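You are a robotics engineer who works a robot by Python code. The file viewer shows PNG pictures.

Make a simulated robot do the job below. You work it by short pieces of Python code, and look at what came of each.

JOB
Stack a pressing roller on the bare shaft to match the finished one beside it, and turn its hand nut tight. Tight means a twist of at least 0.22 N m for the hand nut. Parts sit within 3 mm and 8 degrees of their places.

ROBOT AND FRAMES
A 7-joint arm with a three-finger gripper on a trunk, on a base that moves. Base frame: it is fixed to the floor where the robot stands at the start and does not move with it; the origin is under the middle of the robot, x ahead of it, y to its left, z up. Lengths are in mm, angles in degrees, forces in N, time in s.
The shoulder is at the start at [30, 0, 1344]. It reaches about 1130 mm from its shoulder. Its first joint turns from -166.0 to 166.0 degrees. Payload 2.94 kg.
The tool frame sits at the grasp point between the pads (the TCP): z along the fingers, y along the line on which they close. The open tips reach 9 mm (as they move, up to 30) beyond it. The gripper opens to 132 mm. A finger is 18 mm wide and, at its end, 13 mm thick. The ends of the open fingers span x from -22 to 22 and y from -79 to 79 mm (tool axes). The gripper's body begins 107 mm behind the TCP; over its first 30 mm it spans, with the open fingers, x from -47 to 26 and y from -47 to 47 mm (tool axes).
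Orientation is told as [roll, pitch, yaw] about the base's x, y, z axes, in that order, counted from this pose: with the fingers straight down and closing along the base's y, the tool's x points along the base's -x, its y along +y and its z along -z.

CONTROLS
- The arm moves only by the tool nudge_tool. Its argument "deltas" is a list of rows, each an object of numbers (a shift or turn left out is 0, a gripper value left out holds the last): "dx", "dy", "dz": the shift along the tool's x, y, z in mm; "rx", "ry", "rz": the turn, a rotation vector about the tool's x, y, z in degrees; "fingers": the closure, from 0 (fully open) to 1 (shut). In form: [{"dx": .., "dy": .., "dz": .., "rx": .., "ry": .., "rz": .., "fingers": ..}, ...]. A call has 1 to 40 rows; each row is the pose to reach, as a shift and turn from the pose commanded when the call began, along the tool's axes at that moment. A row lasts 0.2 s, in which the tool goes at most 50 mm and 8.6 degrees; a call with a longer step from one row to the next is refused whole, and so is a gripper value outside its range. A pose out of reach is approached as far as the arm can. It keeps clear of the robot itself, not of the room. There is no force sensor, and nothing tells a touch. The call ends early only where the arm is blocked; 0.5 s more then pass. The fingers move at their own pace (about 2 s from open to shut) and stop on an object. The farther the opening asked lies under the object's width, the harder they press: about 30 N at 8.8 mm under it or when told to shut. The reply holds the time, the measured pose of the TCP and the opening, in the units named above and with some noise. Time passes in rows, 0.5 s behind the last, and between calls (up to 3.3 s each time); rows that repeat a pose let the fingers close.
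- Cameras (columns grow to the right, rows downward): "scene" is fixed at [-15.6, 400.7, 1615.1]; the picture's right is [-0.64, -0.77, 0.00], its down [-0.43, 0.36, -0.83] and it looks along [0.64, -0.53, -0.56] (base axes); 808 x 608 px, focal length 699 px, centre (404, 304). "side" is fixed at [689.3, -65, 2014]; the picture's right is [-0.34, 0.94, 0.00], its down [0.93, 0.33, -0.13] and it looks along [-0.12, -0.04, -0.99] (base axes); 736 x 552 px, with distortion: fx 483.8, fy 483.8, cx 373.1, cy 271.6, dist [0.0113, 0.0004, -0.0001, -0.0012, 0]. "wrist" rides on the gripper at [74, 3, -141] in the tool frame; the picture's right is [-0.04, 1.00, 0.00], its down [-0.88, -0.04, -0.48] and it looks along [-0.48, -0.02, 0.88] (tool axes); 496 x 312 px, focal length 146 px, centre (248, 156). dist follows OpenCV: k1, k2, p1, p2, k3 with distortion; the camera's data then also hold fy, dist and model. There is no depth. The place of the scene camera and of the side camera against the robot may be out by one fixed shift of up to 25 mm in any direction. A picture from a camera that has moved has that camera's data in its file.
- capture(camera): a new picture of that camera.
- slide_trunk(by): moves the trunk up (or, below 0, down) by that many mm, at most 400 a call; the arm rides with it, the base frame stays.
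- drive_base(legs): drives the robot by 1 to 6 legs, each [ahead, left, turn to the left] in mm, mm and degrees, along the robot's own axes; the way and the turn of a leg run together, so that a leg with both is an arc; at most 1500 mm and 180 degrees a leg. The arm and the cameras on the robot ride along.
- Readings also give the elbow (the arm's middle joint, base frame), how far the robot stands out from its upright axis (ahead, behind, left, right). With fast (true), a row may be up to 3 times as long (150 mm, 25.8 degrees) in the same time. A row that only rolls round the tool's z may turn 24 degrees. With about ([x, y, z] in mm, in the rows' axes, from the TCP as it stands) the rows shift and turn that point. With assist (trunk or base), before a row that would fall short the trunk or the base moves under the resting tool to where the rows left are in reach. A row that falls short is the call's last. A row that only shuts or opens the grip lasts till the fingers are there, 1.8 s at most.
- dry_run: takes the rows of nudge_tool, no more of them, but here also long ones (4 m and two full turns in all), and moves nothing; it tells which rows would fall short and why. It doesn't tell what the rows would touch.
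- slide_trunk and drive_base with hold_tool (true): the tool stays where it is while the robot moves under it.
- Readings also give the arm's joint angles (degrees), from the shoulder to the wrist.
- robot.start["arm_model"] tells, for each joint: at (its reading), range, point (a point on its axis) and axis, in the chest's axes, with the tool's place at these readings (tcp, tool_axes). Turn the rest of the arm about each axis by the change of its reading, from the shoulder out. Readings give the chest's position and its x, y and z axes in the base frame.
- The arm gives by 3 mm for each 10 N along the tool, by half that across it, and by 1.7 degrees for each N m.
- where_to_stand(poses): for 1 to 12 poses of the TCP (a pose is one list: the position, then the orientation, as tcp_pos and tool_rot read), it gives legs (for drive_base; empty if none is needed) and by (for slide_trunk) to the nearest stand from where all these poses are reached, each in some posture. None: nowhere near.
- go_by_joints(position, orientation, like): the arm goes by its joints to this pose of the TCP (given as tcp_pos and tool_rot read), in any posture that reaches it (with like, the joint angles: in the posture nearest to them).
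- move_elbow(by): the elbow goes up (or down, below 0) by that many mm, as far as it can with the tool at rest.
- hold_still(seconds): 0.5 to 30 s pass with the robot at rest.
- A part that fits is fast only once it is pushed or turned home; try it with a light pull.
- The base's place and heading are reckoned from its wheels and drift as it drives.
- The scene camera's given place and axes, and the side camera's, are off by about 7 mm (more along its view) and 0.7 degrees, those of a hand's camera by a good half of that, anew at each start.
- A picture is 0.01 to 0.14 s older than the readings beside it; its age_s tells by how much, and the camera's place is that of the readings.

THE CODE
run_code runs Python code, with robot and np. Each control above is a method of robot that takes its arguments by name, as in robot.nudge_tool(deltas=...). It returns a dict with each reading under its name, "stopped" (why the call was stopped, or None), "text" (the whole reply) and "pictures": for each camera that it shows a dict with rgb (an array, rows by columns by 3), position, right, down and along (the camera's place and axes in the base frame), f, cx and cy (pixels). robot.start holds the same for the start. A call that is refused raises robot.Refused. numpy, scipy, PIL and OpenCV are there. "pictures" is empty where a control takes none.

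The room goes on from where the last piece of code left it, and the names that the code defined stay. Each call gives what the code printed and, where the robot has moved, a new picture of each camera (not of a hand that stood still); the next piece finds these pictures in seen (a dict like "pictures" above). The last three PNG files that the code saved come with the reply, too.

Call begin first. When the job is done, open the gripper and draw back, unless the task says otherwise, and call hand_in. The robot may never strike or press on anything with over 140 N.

Request:
begin()

```text
The code runs in /workdir/runs/start0.
time_s: 0.0
tcp_pos: [335.9, -407.9, 1312.5]
tool_rot: [0.0, 0.0, 0.0]
finger_gap: 132.1
joint angles: [53.3, -0.3, 24.4, 96.0, 0.0, 59.8, -53.3]
elbow: [109.4, -105.4, 1752.9]
trunk travel left (down, up): [-408.0, 132.0]
robot x, y, heading: [1.3, 1.3, 0.0]
stands out: [399.0, 270.0, 270.0, 497.0]
chest position: [4.4, -3.5, 1342.7]
chest axes: [[1.0, 0.0, -0.0025], [0.0, 1.0, 0.0017], [0.0025, -0.0017, 1.0]]
at 0 s; pictures: scene, wrist, side
```

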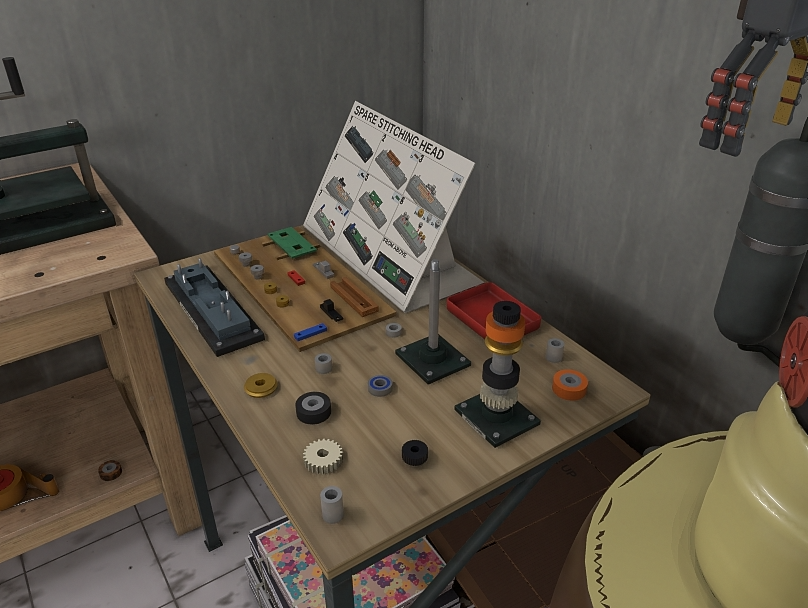

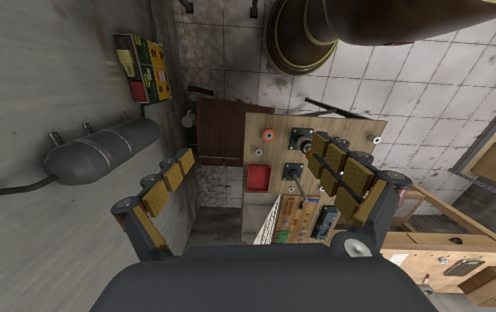

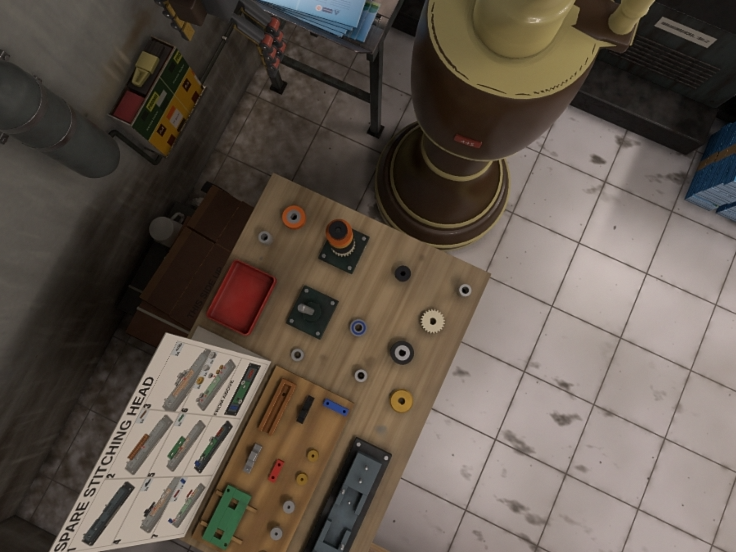

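```python
from PIL import Image
import cv2, json
print(robot.start.keys())
print(robot.start['arm_model'])
for k,v in robot.start['pictures'].items():
    print(k,{a:b for a,b in v.items() if a!='rgb'})
def crop(img,box,s,name):
    im=Image.fromarray(img).crop(box)
    im=im.resize((im.width*s,im.height*s),Image.LANCZOS); im.save(name)
P=robot.start['pictures']
crop(P['scene']['rgb'],(400,240,620,460),5,'a.png')
crop(P['scene']['rgb'],(220,300,450,540),5,'b.png')
crop(P['side']['rgb'],(230,180,500,430),4,'c.png')
```

```text
dict_keys(['stopped', 'text', 'time_s', 'tcp_pos', 'tool_rot', 'finger_gap', 'joint angles', 'elbow', 'trunk travel left (down, up)', 'robot x, y, heading', 'stands out', 'chest position', 'chest axes', 'pictures', 'arm_model'])
{'at': [53.3, -0.3, 24.45, 95.98, 0.05, 59.79, -53.32], 'range': [[-164.0, 164.0], [-84.0, 118.0], [-26.0, 95.0], [2.0, 147.0], [-164.0, 164.0], [-115.0, 115.0], [-172.0, 172.0]], 'point': [[27.1, 2.0, -176.9], [26.7, 2.3, 1.1], [25.4, 3.6, 224.7], [102.3, -99.8, 412.1], [183.1, -208.2, 382.2], [328.6, -403.1, 241.9], [328.8, -403.2, 172.0]], 'axis': [[0.0025, -0.0017, -1.0], [0.8017, 0.5977, 0.001], [0.8017, 0.5977, 0.001], [0.8017, 0.5977, 0.001], [0.5182, -0.6943, -0.4995], [0.802, 0.5974, 0.0017], [0.0039, -0.0024, -1.0]], 'slides': [False, False, False, False, False, False, False], 'tcp': [329.6, -403.7, -26.0], 'tool_axes': [[-1.0, 0.0, -0.0039], [0.0, 1.0, -0.0024], [0.0039, -0.0024, -1.0]]}
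scene {'position': array([ -15.6,  400.7, 1615.1]), 'right': array([-0.6415, -0.7671,  0.    ]), 'down': array([-0.426 ,  0.3563, -0.8316]), 'along': array([ 0.6379, -0.5335, -0.5553]), 'f': 698.9, 'cx': 404.0, 'cy': 304.0, 'age_s': 0.048}
wrist {'position': array([ 261.4, -405. , 1454.9]), 'right': array([4.360e-02, 9.991e-01, 8.000e-04]), 'down': array([ 0.8798, -0.0388,  0.4738]), 'along': array([ 0.4734, -0.0199, -0.8807]), 'f': 146.1, 'cx': 248.0, 'cy': 156.0, 'age_s': 0.053}
side {'position': array([ 689.3,  -65. , 2014. ]), 'right': array([-0.3354,  0.9421,  0.    ]), 'down': array([ 0.9339,  0.3325, -0.1313]), 'along': array([-0.1237, -0.0441, -0.9913]), 'f': 483.8, 'cx': 373.1, 'cy': 271.6, 'fy': 483.8, 'dist': array([ 0.0113,  0.0004, -0.0001, -0.0012,  0.    ]), 'model': 'radial', 'age_s': 0.051}
at 0 s; pictures: a.png, b.png, c.png
```

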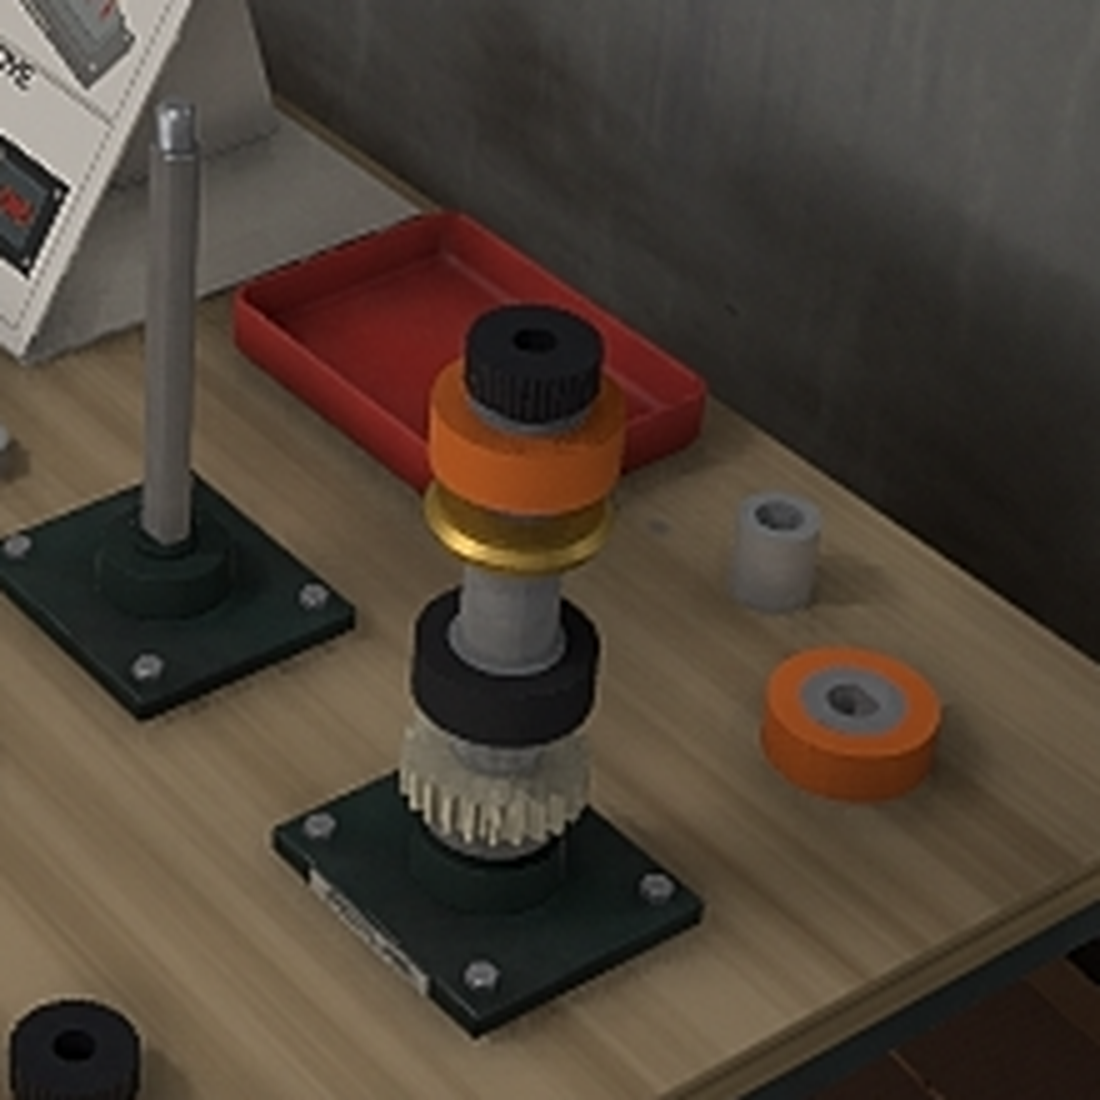

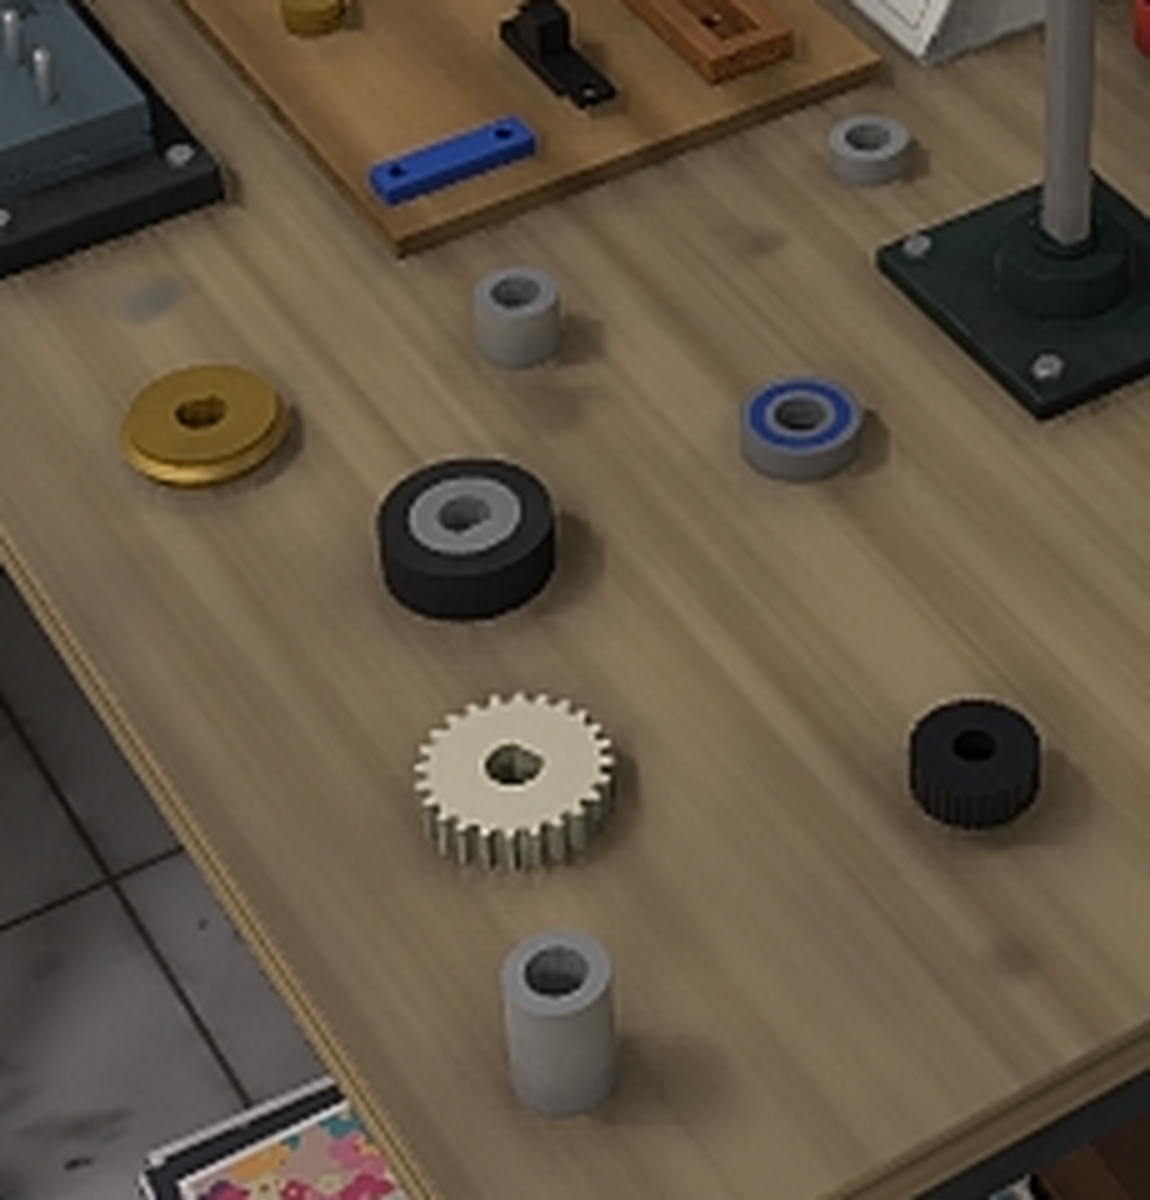

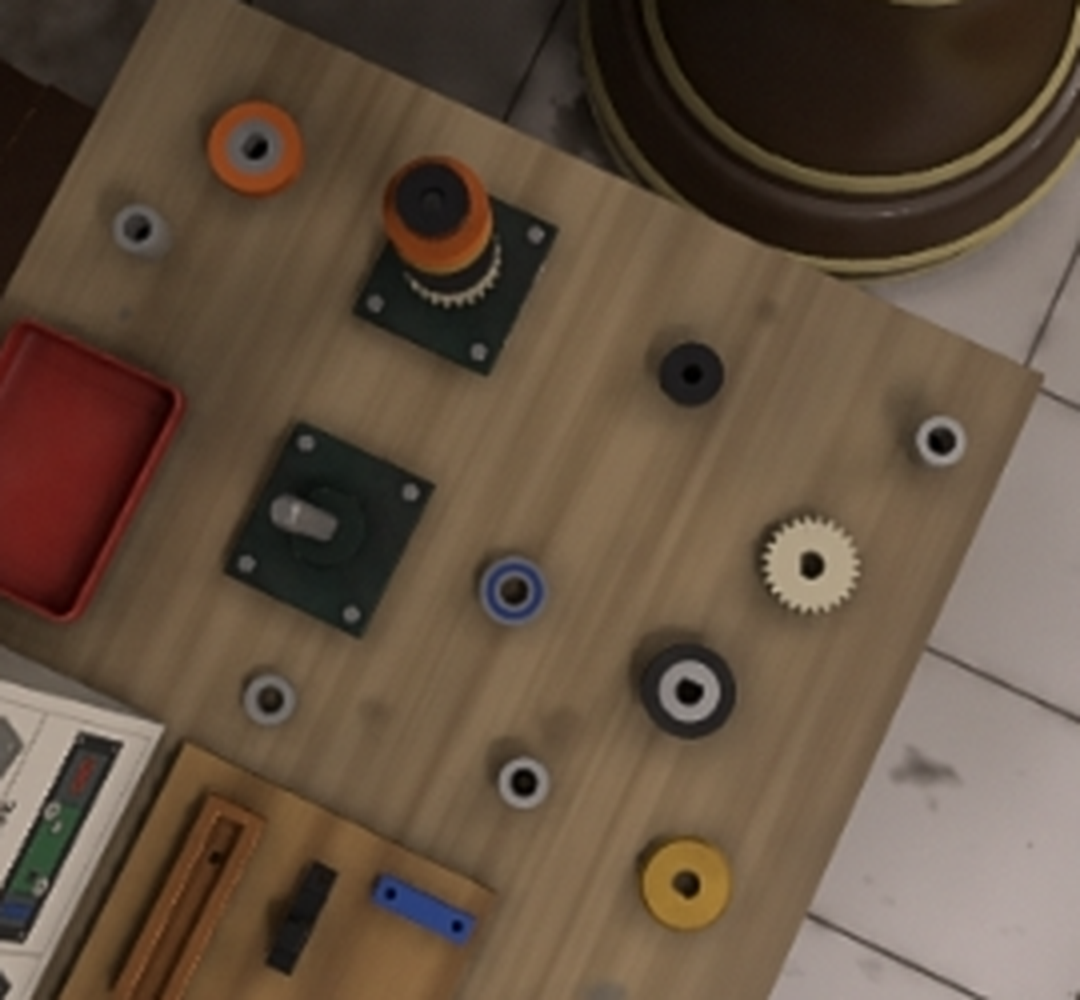

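```python
from scipy.spatial.transform import Rotation as Rot
from scipy.optimize import least_squares
np.set_printoptions(precision=2,suppress=True,linewidth=150)
def camR(c): return np.array([c['right'],c['down'],c['along']])
def ray(c,uv):
    u,v=uv
    if 'dist' in c:
        K=np.array([[c['f'],0,c['cx']],[0,c['fy'],c['cy']],[0,0,1]])
        x,y=cv2.undistortPoints(np.array([[[u,v]]],float),K,np.array(c['dist']))[0,0]
    else: x,y=(u-c['cx'])/c['f'],(v-c['cy'])/c['f']
    d=camR(c).T@np.array([x,y,1.]); return np.array(c['position'],float),d/np.linalg.norm(d)
def proj(c,X):
    X=np.atleast_2d(X); q=(X-c['position'])@camR(c).T
    x=q[:,0]/q[:,2]; y=q[:,1]/q[:,2]
    if 'dist' in c:
        k1,k2,p1,p2,k3=c['dist']; r2=x*x+y*y; s=1+k1*r2+k2*r2*r2+k3*r2**3
        x,y=x*s+2*p1*x*y+p2*(r2+2*x*x), y*s+p1*(r2+2*y*y)+2*p2*x*y
    return np.c_[c['f']*x+c['cx'],c.get('fy',c['f'])*y+c['cy']]
def tri(rs):
    A=np.zeros((3,3));b=np.zeros(3)
    for o,d in rs:
        M=np.eye(3)-np.outer(d,d);A+=M;b+=M@o
    X=np.linalg.solve(A,b)
    return X,[np.linalg.norm(np.cross(X-o,d)) for o,d in rs]
def onz(c,uv,z):
    o,d=ray(c,uv); return o+d*(z-o[2])/d[2]
A=lambda x,y:(400+x/5,240+y/5)
B=lambda x,y:(220+x/5,300+y/5)
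C=lambda x,y:(230+x/4,180+y/4)
pts={'orange':(A(850,700),C(255,147)),'sp3':(A(778,514),C(138,229)),'samplenut':(A(535,340),C(432,198)),
'shafttop':(A(176,110),C(287,511)),'nut':(B(973,745),C(691,374)),'sp4':(B(556,970),C(941,441)),'gear':(B(514,764),C(811,565)),
'black':(B(465,513),C(689,691)),'brass':(B(202,411),C(686,884)),'sp2':(B(516,291),C(523,782)),'bearing':(B(800,411),C(513,590)),'sp1':(B(868,136),C(269,699)),
'b1':(A(147,665),C(410,492)),'b2':(A(313,595),C(306,442)),'b3':(A(17,545),C(351,613)),'s1':(A(481,973),C(535,234)),'s2':(A(319,824),C(478,351)),
'tc1':((331,570),(490.5,273.5)),'tc2':((650,396),(273,173.5))}
for k,(a,b) in pts.items():
    X,e=tri([ray(P['scene'],a),ray(P['side'],b)]); print(k,X,np.array(e))
```

```text
orange [ 480.82 -344.85  893.02] [11.46 11.46]
sp3 [ 551.03 -389.8   904.73] [12.57 12.57]
samplenut [ 509.15 -208.45 1076.51] [10.75 10.75]
shafttop [ 676.99 -224.57 1068.58] [12.93 12.93]
nut [524.23 -56.57 894.99] [10.59 10.59]
sp4 [516.81  89.88 916.46] [10.02 10.02]
gear [605.99  44.75 890.45] [10.77 10.77]
black [697.01   0.82 897.43] [11.46 11.46]
brass [799.27  34.39 890.51] [11.89 11.89]
sp2 [775.81 -71.42 899.42] [12.05 12.05]
bearing [ 676.39 -112.98  889.1 ] [11.5 11.5]
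sp1 [ 780.77 -224.63  888.4 ] [12.73 12.73]
b1 [ 642.76 -188.6   888.92] [11.72 11.72]
b2 [ 635.33 -256.06  887.85] [11.93 11.93]
b3 [ 719.5  -196.94  889.08] [12.18 12.18]
s1 [ 474.51 -170.8   888.01] [10.81 10.81]
s2 [ 551.67 -179.14  888.08] [11.17 11.17]
tc1 [451.91 139.5  874.29] [10.83 10.83]
tc2 [ 390.64 -437.86  867.09] [11.99 11.99]
at 0 s; pictures: none, as the robot has not moved
```

```python
R0=np.diag([-1.,1,-1])
def rpy2R(r): return Rot.from_euler('xyz',r,degrees=True).as_matrix()@R0
def R2rpy(R): return Rot.from_matrix(R@R0.T).as_euler('xyz',degrees=True)
rs=[]
for i in range(6):
    r=robot.capture(camera='wrist'); rs.append(r)
    print(r.get('time_s'),r.get('tcp_pos'),r.get('tool_rot'),r.get('finger_gap'),r['pictures']['wrist']['position'],r['pictures']['wrist']['along'])
print(r['text'])
def avgcap(cam,n=6):
    L=[robot.capture(camera=cam)['pictures'][cam] for i in range(n)]
    c=dict(L[0]); c['rgb']=np.mean([l['rgb'].astype(float) for l in L],0)
    for k in ['position','right','down','along']: c[k]=np.mean([l[k] for l in L],0)
    return c
S0=avgcap('scene',10); D0=avgcap('side',10)
def u8(a,g=1.0,gam=1.0): return np.clip(255*(np.clip(a*g,0,255)/255.)**gam,0,255).astype(np.uint8)
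crop(u8(S0['rgb'],1.2,0.8),(465,290,545,430),9,'a.png')
crop(u8(S0['rgb'],1.2,0.8),(395,250,475,390),9,'b.png')
```

```text
None None None None [ 261.4 -405.  1454.9] [ 0.47 -0.02 -0.88]
None None None None [ 261.4 -405.  1454.9] [ 0.47 -0.02 -0.88]
None None None None [ 261.4 -405.  1454.9] [ 0.47 -0.02 -0.88]
None None None None [ 261.4 -405.  1454.9] [ 0.47 -0.02 -0.88]
None None None None [ 261.4 -405.  1454.9] [ 0.47 -0.02 -0.88]
None None None None [ 261.4 -405.  1454.9] [ 0.47 -0.02 -0.88]
taken
at 0 s; pictures: a.png, b.png
```

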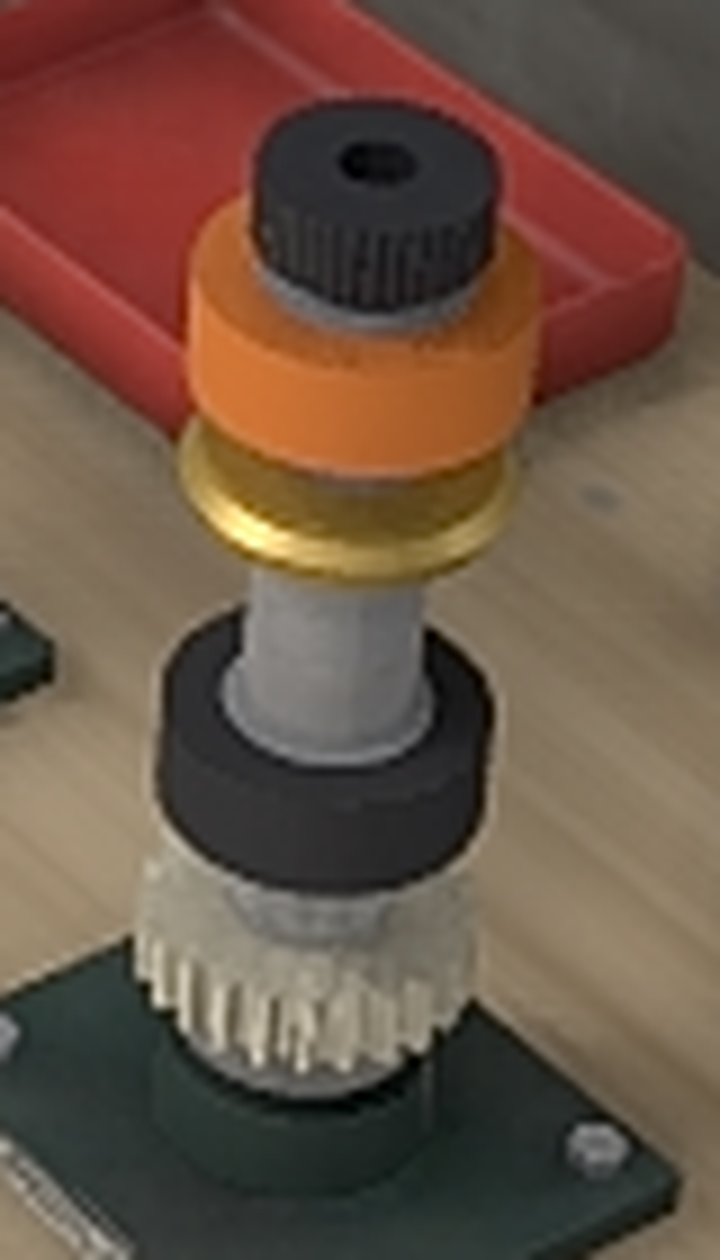

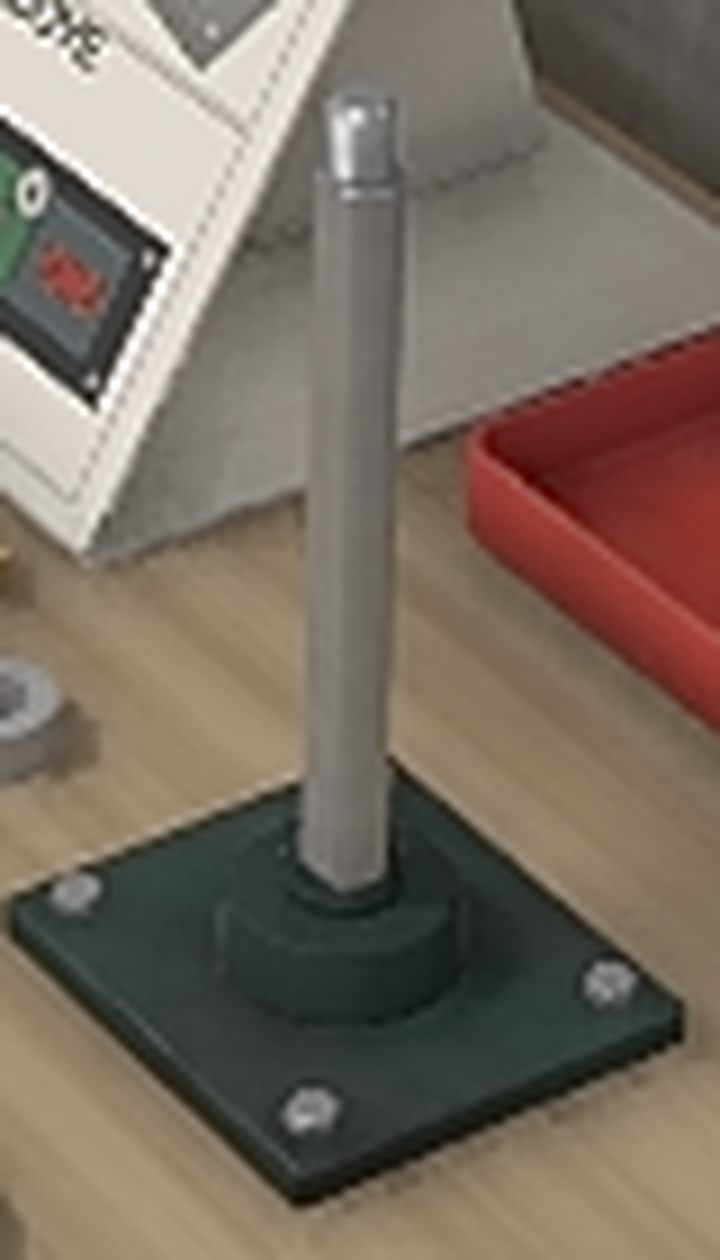

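```python
L=[robot.hold_still(seconds=0.5) for i in range(8)]
for r in L: print(r['time_s'],r['tcp_pos'],r['tool_rot'],r['finger_gap'],r['joint angles'])
print(L[-1]['text'])
class St: pass
st=St()
st.p=np.mean([r['tcp_pos'] for r in L],0); st.R=rpy2R([0,0,0]); st.f=0.0
def mkrows(targets,p0=None,R_0=None):
    p0=st.p if p0 is None else p0; R_0=st.R if R_0 is None else R_0
    rows=[]
    for t in targets:
        p,R=t[0],t[1]
        d=R_0.T@(np.array(p)-p0); rv=Rot.from_matrix(R_0.T@R).as_rotvec(degrees=True)
        row=dict(dx=d[0],dy=d[1],dz=d[2],rx=rv[0],ry=rv[1],rz=rv[2])
        row={k:float(v) for k,v in row.items()}
        if len(t)>2 and t[2] is not None: row['fingers']=float(t[2])
        rows.append(row)
    return rows
def dry(poses):
    r=robot.dry_run(deltas=mkrows([(p,rpy2R(o)) for p,o in poses])); print(r['text']); return r
dry([([560,-60,1200],[0,0,0]),([520,90,900],[0,0,0]),([800,34,885],[0,0,0]),([780,-224,1100],[0,0,0]),([480,-345,885],[0,0,0])])
print(robot.where_to_stand(poses=[[520,90,885,0,0,0],[800,34,880,0,0,0],[780,-224,880,0,0,0],[480,-345,885,0,0,0],[677,-224,1150,0,0,0]])['text'])
```

```text
0.5 [335.8, -408.0, 1312.8] [0.0, 0.0, 0.0] 132.1 [53.3, -0.3, 24.4, 95.9, 0.0, 59.9, -53.3]
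1.0 [335.8, -407.9, 1312.8] [0.0, 0.0, 0.0] 132.1 [53.3, -0.3, 24.4, 95.9, 0.0, 59.9, -53.3]
1.5 [335.8, -407.9, 1312.8] [0.0, 0.0, 0.0] 132.1 [53.3, -0.3, 24.4, 95.9, 0.0, 59.9, -53.3]
2.0 [335.8, -408.0, 1312.8] [0.0, 0.0, 0.0] 132.1 [53.3, -0.3, 24.4, 95.9, 0.0, 59.9, -53.3]
2.5 [335.8, -408.0, 1312.8] [0.0, 0.0, 0.0] 132.1 [53.3, -0.3, 24.4, 95.9, 0.0, 59.9, -53.3]
3.1 [335.7, -407.9, 1312.8] [0.0, 0.0, 0.0] 132.1 [53.3, -0.3, 24.4, 95.9, 0.0, 59.9, -53.3]
3.6 [335.8, -407.9, 1312.8] [0.0, 0.0, 0.0] 132.1 [53.3, -0.3, 24.4, 95.9, 0.0, 59.9, -53.3]
4.1 [335.8, -407.9, 1312.8] [0.0, 0.0, 0.0] 132.1 [53.3, -0.3, 24.4, 95.9, 0.0, 59.9, -53.3]
time_s: 4.1
tcp_pos: [335.8, -407.9, 1312.8]
tool_rot: [0.0, 0.0, 0.0]
finger_gap: 132.1
joint angles: [53.3, -0.3, 24.4, 95.9, 0.0, 59.9, -53.3]
elbow: [109.4, -105.4, 1752.9]
trunk travel left (down, up): [-408.0, 132.0]
robot x, y, heading: [1.3, 1.3, 0.0]
stands out: [399.0, 270.0, 270.0, 497.0]
chest position: [4.4, -3.5, 1342.7]
chest axes: [[1.0, 0.0, -0.0025], [0.0, 1.0, 0.0017], [0.0025, -0.0017, 1.0]]
every row is in reach
legs: [[150.0, 0.0, 0.0]]
by: 0.0
at 4 s; pictures: scene, wrist, side
```

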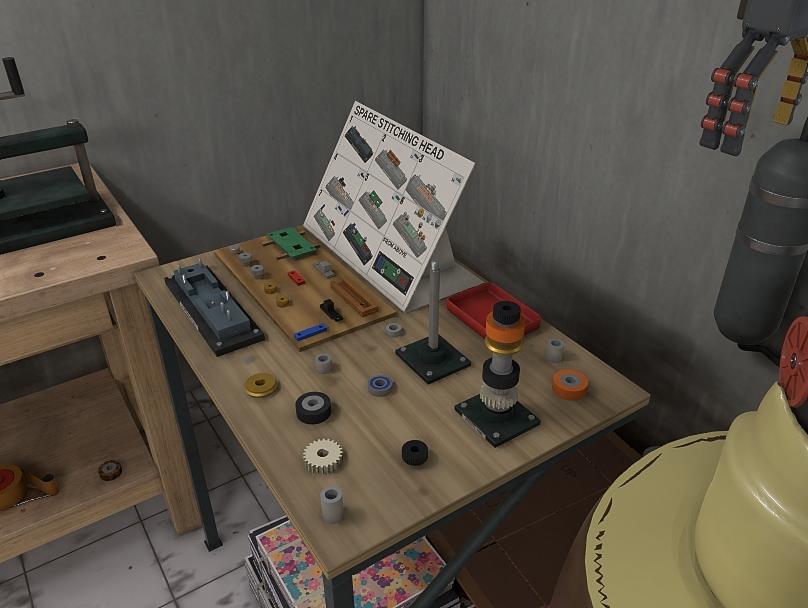

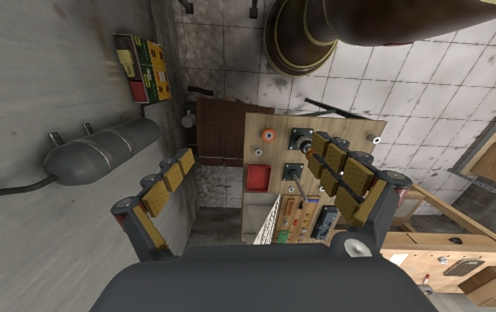

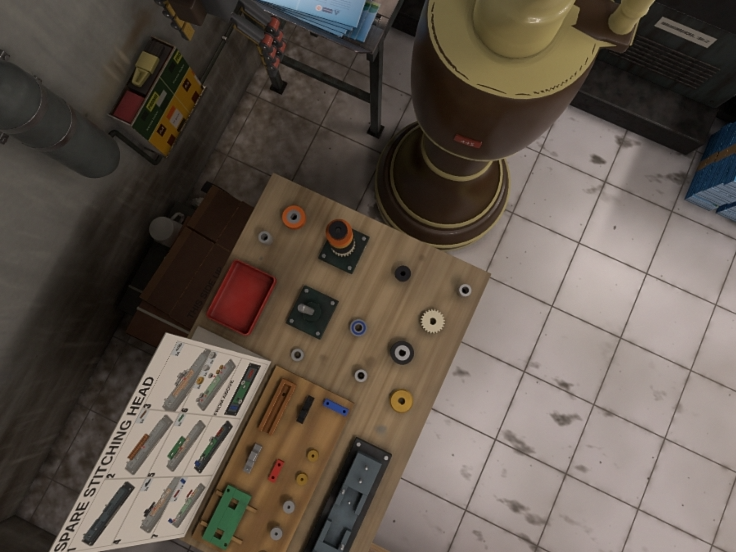

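```python
def pose_of(r): return np.array(r['tcp_pos'],float),rpy2R(r['tool_rot'])
def send(targets,quiet=False,**kw):
    r=None
    for i in range(0,len(targets),40):
        T=targets[i:i+40]
        r=robot.nudge_tool(deltas=mkrows(T),**kw)
        st.last=r
        if r['stopped']:
            print('STOPPED',r['stopped']); print(r['text'])
            st.p,st.R=pose_of(r); return r
        st.p=np.array(T[-1][0],float); st.R=T[-1][1]
        for t in T:
            if len(t)>2 and t[2] is not None: st.f=t[2]
    if not quiet: rep(r)
    return r
def rep(r):
    p,R=pose_of(r)
    print('t',r['time_s'],'tcp',p,'rot',r['tool_rot'],'gap',r['finger_gap'],'err',p-st.p,Rot.from_matrix(R@st.R.T).as_rotvec(degrees=True))
def path(p0,R_0,p,R,v=30,w=7,f=None):
    p=np.array(p,float); rv=Rot.from_matrix(R_0.T@R).as_rotvec()
    rvd=np.degrees(np.linalg.norm(rv))
    if np.linalg.norm(rv[:2])<1e-6 and w==7: w=15
    n=max(1,int(np.ceil(max(np.linalg.norm(p-p0)/v,rvd/w))))
    return [(p0+(p-p0)*k/n,R_0@Rot.from_rotvec(rv*k/n).as_matrix(),f) for k in range(1,n+1)]
def move(p=None,o=None,v=30,w=7,f=None,hold=1,quiet=False,R=None):
    p=st.p if p is None else np.array(p,float)
    if R is None: R=st.R if o is None else rpy2R(o)
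    T=path(st.p,st.R,p,R,v,w,f); T+= [T[-1]]*hold
    return send(T,quiet)
views=[]
def look(n=4,tag=''):
    r=robot.hold_still(seconds=0.5); c=avgcap('wrist',n)
    c['tcp'],c['Rt']=pose_of(r); c['gap']=r['finger_gap']; c['tag']=tag; c['q']=r['joint angles']
    views.append(c); return c
def show(c,name,s=3,box=None,g=1.1,gam=0.85):
    img=u8(c['rgb'],g,gam); crop(img,box or (0,0,img.shape[1],img.shape[0]),s,name)
r=move([540,-60,1300]); print(r['text'])
r=move([600,-30,1120]); print(r['text'])
c=look(); show(c,'a.png')
```

```text
t 7.5 tcp [ 538.1  -59.7 1301.7] rot [-0.1, 0.0, 0.0] gap 132.1 err [-1.9  0.3  1.7] [-0.1  0.   0. ]
time_s: 7.5
tcp_pos: [538.1, -59.7, 1301.7]
tool_rot: [-0.1, 0.0, 0.0]
finger_gap: 132.1
joint angles: [6.9, 0.0, 25.2, 96.3, 0.0, 58.5, -6.8]
elbow: [163.5, -16.4, 1751.4]
joints allow a turn about the tool's z of: [180.0, -160.0]
trunk travel left (down, up): [-408.0, 132.0]
robot x, y, heading: [1.3, 1.3, 0.0]
stands out: [592.0, 270.0, 270.0, 270.0]
chest position: [5.0, 0.2, 1342.9]
chest axes: [[1.0, 0.0, -0.0035], [0.0, 1.0, -0.0004], [0.0035, 0.0004, 1.0]]
t 10.3 tcp [ 598.2  -28.5 1121.5] rot [-0.1, 0.0, 0.0] gap 132.1 err [-1.8  1.5  1.5] [-0.1  0.   0. ]
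time_s: 10.3
tcp_pos: [598.2, -28.5, 1121.5]
tool_rot: [-0.1, 0.0, 0.0]
finger_gap: 132.1
joint angles: [3.1, 16.2, 32.6, 89.7, 0.1, 41.3, -3.1]
elbow: [288.4, -15.9, 1676.9]
joints allow a turn about the tool's z of: [170.0, -170.0]
trunk travel left (down, up): [-408.0, 132.0]
robot x, y, heading: [1.3, 1.3, 0.0]
stands out: [653.0, 270.0, 270.0, 270.0]
chest position: [6.3, 0.7, 1342.8]
chest axes: [[1.0, 0.0, -0.0046], [0.0, 1.0, -0.0007], [0.0046, 0.0007, 1.0]]
at 11 s; pictures: scene, wrist, side, a.png
```

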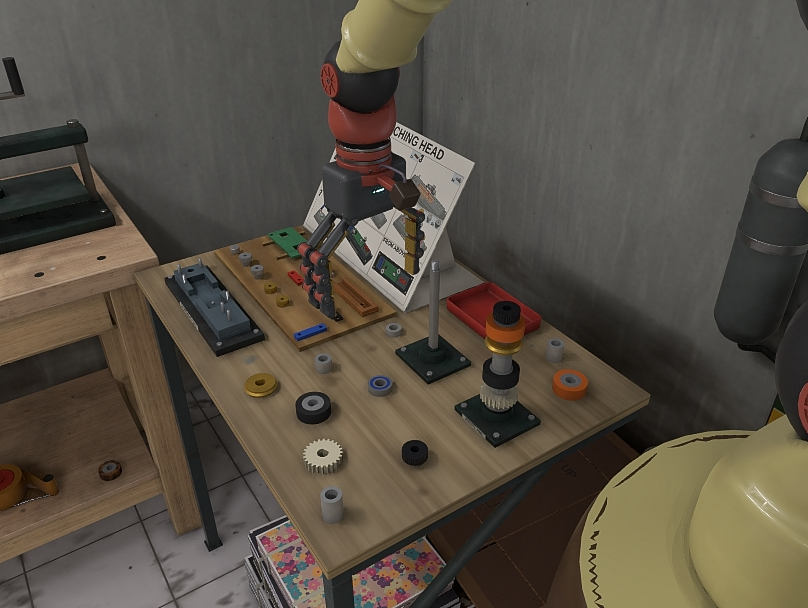

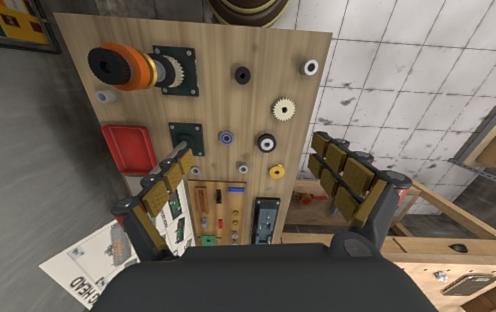

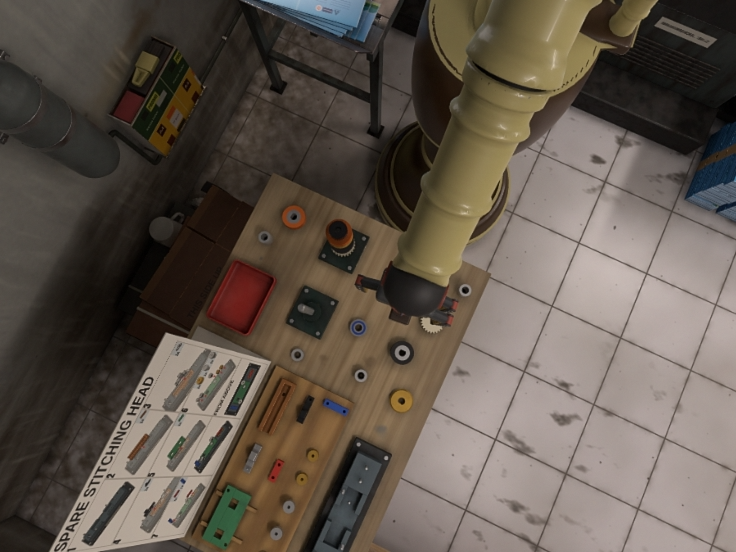

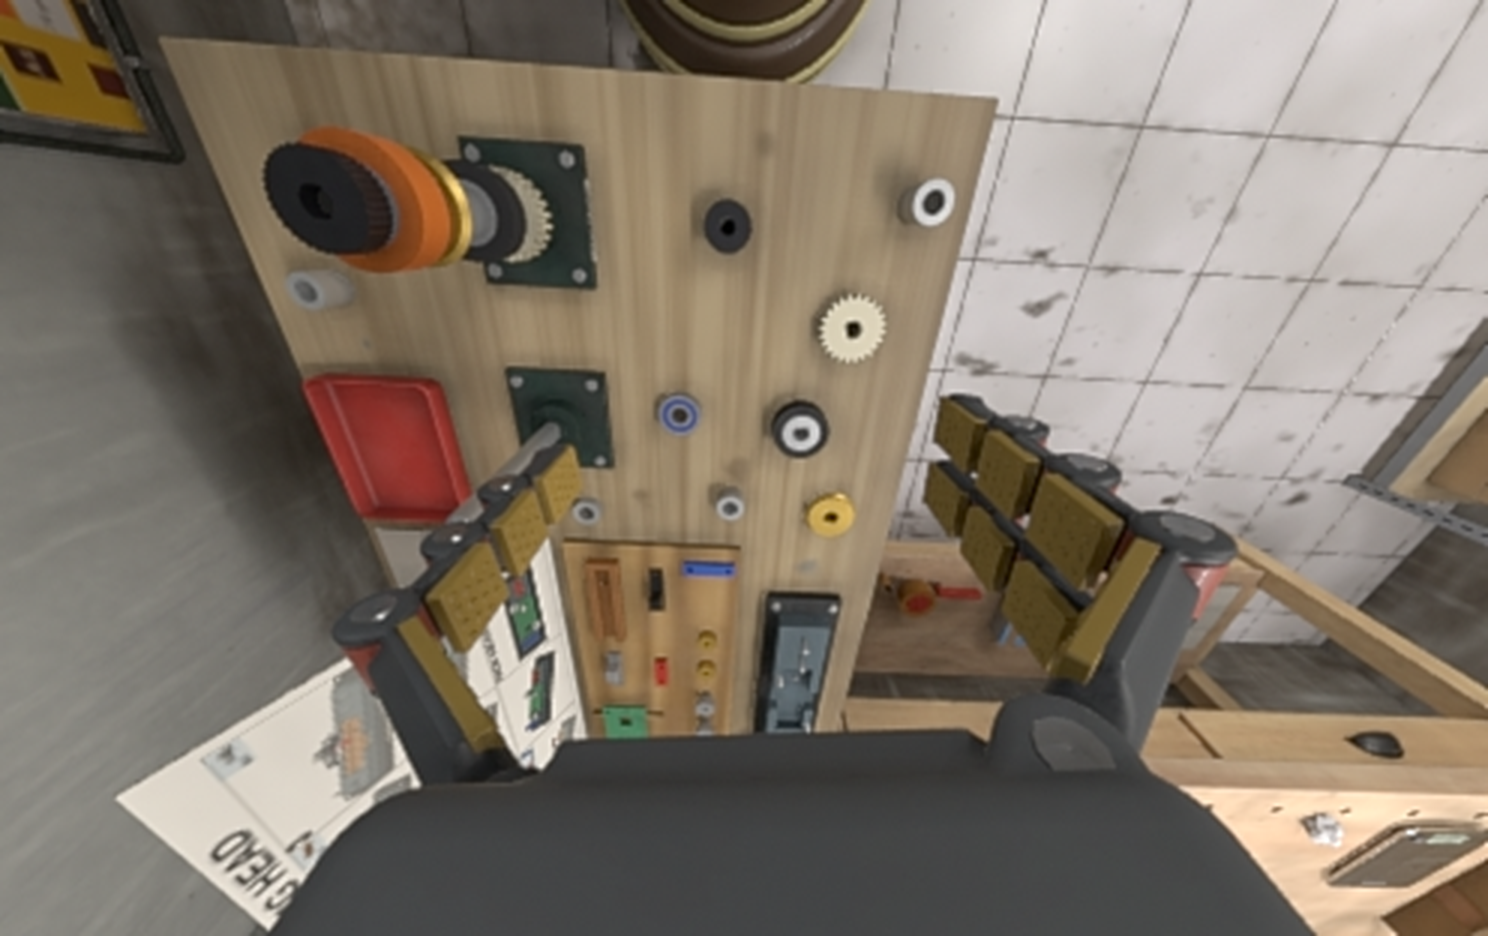

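```python
for p,o in [([620,-30,1000],[0,0,0]),([740,-30,1000],[0,0,0]),([720,0,1000],[0,0,70]),([620,0,1000],[0,0,140]),([620,-20,1000],[0,0,0]),([620,-30,1000],[0,0,-70]),([680,-30,1000],[0,0,-140])]:
    move(p,o); c=look()
ims=[u8(v['rgb'],1.1,.85) for v in views]
M=np.vstack([np.hstack(ims[i:i+2]) for i in range(0,8,2)])
crop(M[:624],(0,0,992,624),2,'a.png');crop(M[624:],(0,0,992,624),2,'b.png')
for v in views:
    print(v['Rt'].T@(v['position']-v['tcp']), (camR(v)@v['Rt']).ravel()*100)
```

```text
t 12.6 tcp [ 618.1  -30.6 1001.8] rot [-0.1, 0.0, 0.0] gap 132.1 err [-1.9 -0.6  1.8] [-0.1  0.   0. ]
t 14.7 tcp [ 739.3  -28.4 1002.8] rot [-0.1, 0.0, 0.0] gap 132.1 err [-0.7  1.6  2.8] [-0.1  0.   0. ]
Traceback (most recent call last):
  File "code6", line 3, in <module>
    move(p,o); c=look()
    ~~~~^^^^^
  File "code5", line 30, in move
    return send(T,quiet)
  File "code5", line 7, in send
    r=robot.nudge_tool(deltas=mkrows(T),**kw)
Refused: row 1 steps farther than a row can; nothing moved
at 15 s; pictures: scene, wrist, side
```

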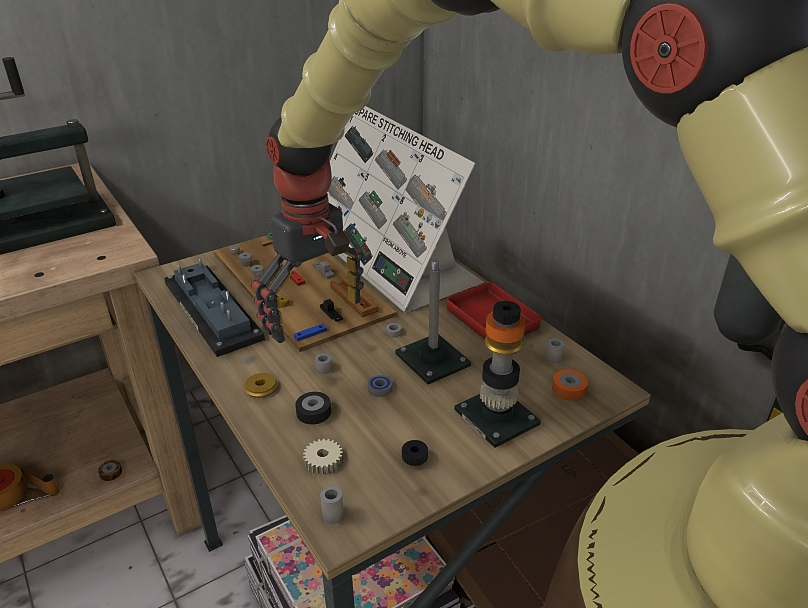

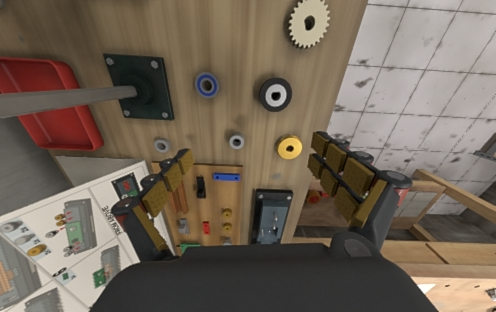

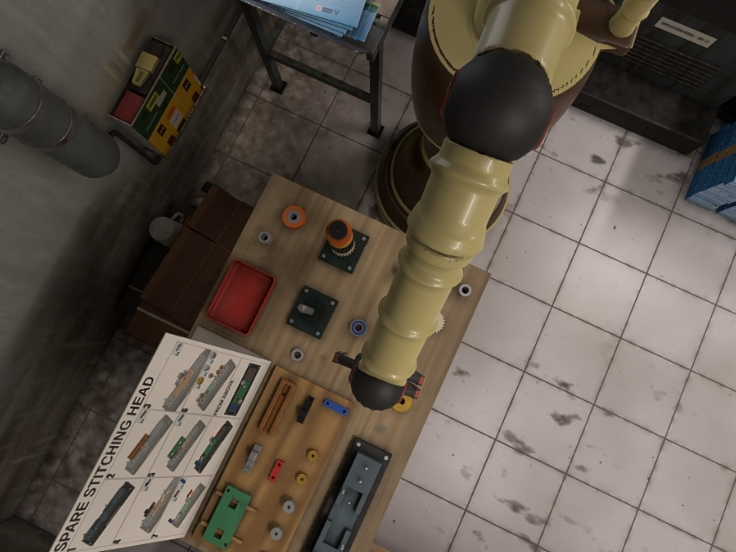

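```python
def path(p0,R_0,p,R,v=30,w=8,f=None):
    p=np.array(p,float); rv=Rot.from_matrix(R_0.T@R).as_rotvec()
    rvd=np.degrees(np.linalg.norm(rv))
    n=max(1,int(np.ceil(max(np.linalg.norm(p-p0)/v,rvd/w))))
    return [(p0+(p-p0)*k/n,R_0@Rot.from_rotvec(rv*k/n).as_matrix(),f) for k in range(1,n+1)]
for p,o in [([720,0,1000],[0,0,70]),([620,0,1000],[0,0,140]),([620,-20,1000],[0,0,0]),([620,-30,1000],[0,0,-70]),([680,-30,1000],[0,0,-140])]:
    move(p,o,w=8); c=look()
ims=[u8(v['rgb'],1.1,.85) for v in views]
M=np.vstack([np.hstack(ims[i:i+2]) for i in range(0,8,2)])
crop(M[:624],(0,0,992,624),2,'a.png');crop(M[624:],(0,0,992,624),2,'b.png')
for v in views:
    print(v['Rt'].T@(v['position']-v['tcp']), (camR(v)@v['Rt']).ravel()*100)
```

```text
t 17.7 tcp [ 719.2   -0.2 1001.1] rot [0.0, -0.1, 70.2] gap 132.1 err [-0.8 -0.2  1.1] [ 0.09 -0.03  0.2 ]
t 20.6 tcp [ 619.3    0.5 1001.4] rot [-0.2, 0.0, 139.7] gap 132.1 err [-0.7  0.5  1.4] [ 0.15 -0.13 -0.3 ]
t 25.0 tcp [ 618.7  -18.2 1002.1] rot [0.0, 0.3, -0.4] gap 132.1 err [-1.3  1.8  2.1] [ 0.   0.3 -0.4]
t 27.8 tcp [ 618.3  -30.1 1004.1] rot [-0.1, -0.3, -70.2] gap 132.1 err [-1.7 -0.1  4.1] [-0.32 -0.01 -0.2 ]
t 30.7 tcp [ 680.3  -30.8 1002.1] rot [0.0, -0.2, -140.2] gap 132.1 err [ 0.3 -0.8  2.1] [-0.13  0.15 -0.2 ]
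[  75.      2.45 -141.8 ] [ -4.19  99.92  -0.25 -88.05  -3.81 -47.26 -47.23  -1.76  88.12]
[  72.5     3.35 -143.31] [ -4.31  99.91  -0.07 -87.98  -3.82 -47.37 -47.34  -1.97  88.07]
[  73.3     3.45 -141.21] [ -4.32  99.91  -0.15 -88.02  -3.88 -47.3  -47.27  -1.91  88.1 ]
[  73.49    4.13 -143.  ] [ -4.24  99.91   0.15 -87.88  -3.66 -47.57 -47.53  -2.15  87.96]
[  73.5     4.16 -140.91] [ -4.17  99.91   0.06 -87.79  -3.63 -47.76 -47.72  -2.05  87.86]
[  73.91    2.65 -142.39] [ -4.12  99.91   0.07 -87.89  -3.59 -47.55 -47.51  -2.02  87.96]
[  74.78    3.95 -140.82] [ -4.18  99.91  -0.16 -87.84  -3.74 -47.64 -47.6   -1.85  87.92]
[  74.35    3.4  -142.56] [ -4.36  99.91  -0.07 -87.9   -3.87 -47.53 -47.48  -2.01  87.99]
at 31 s; pictures: scene, wrist, side, a.png, b.png
```

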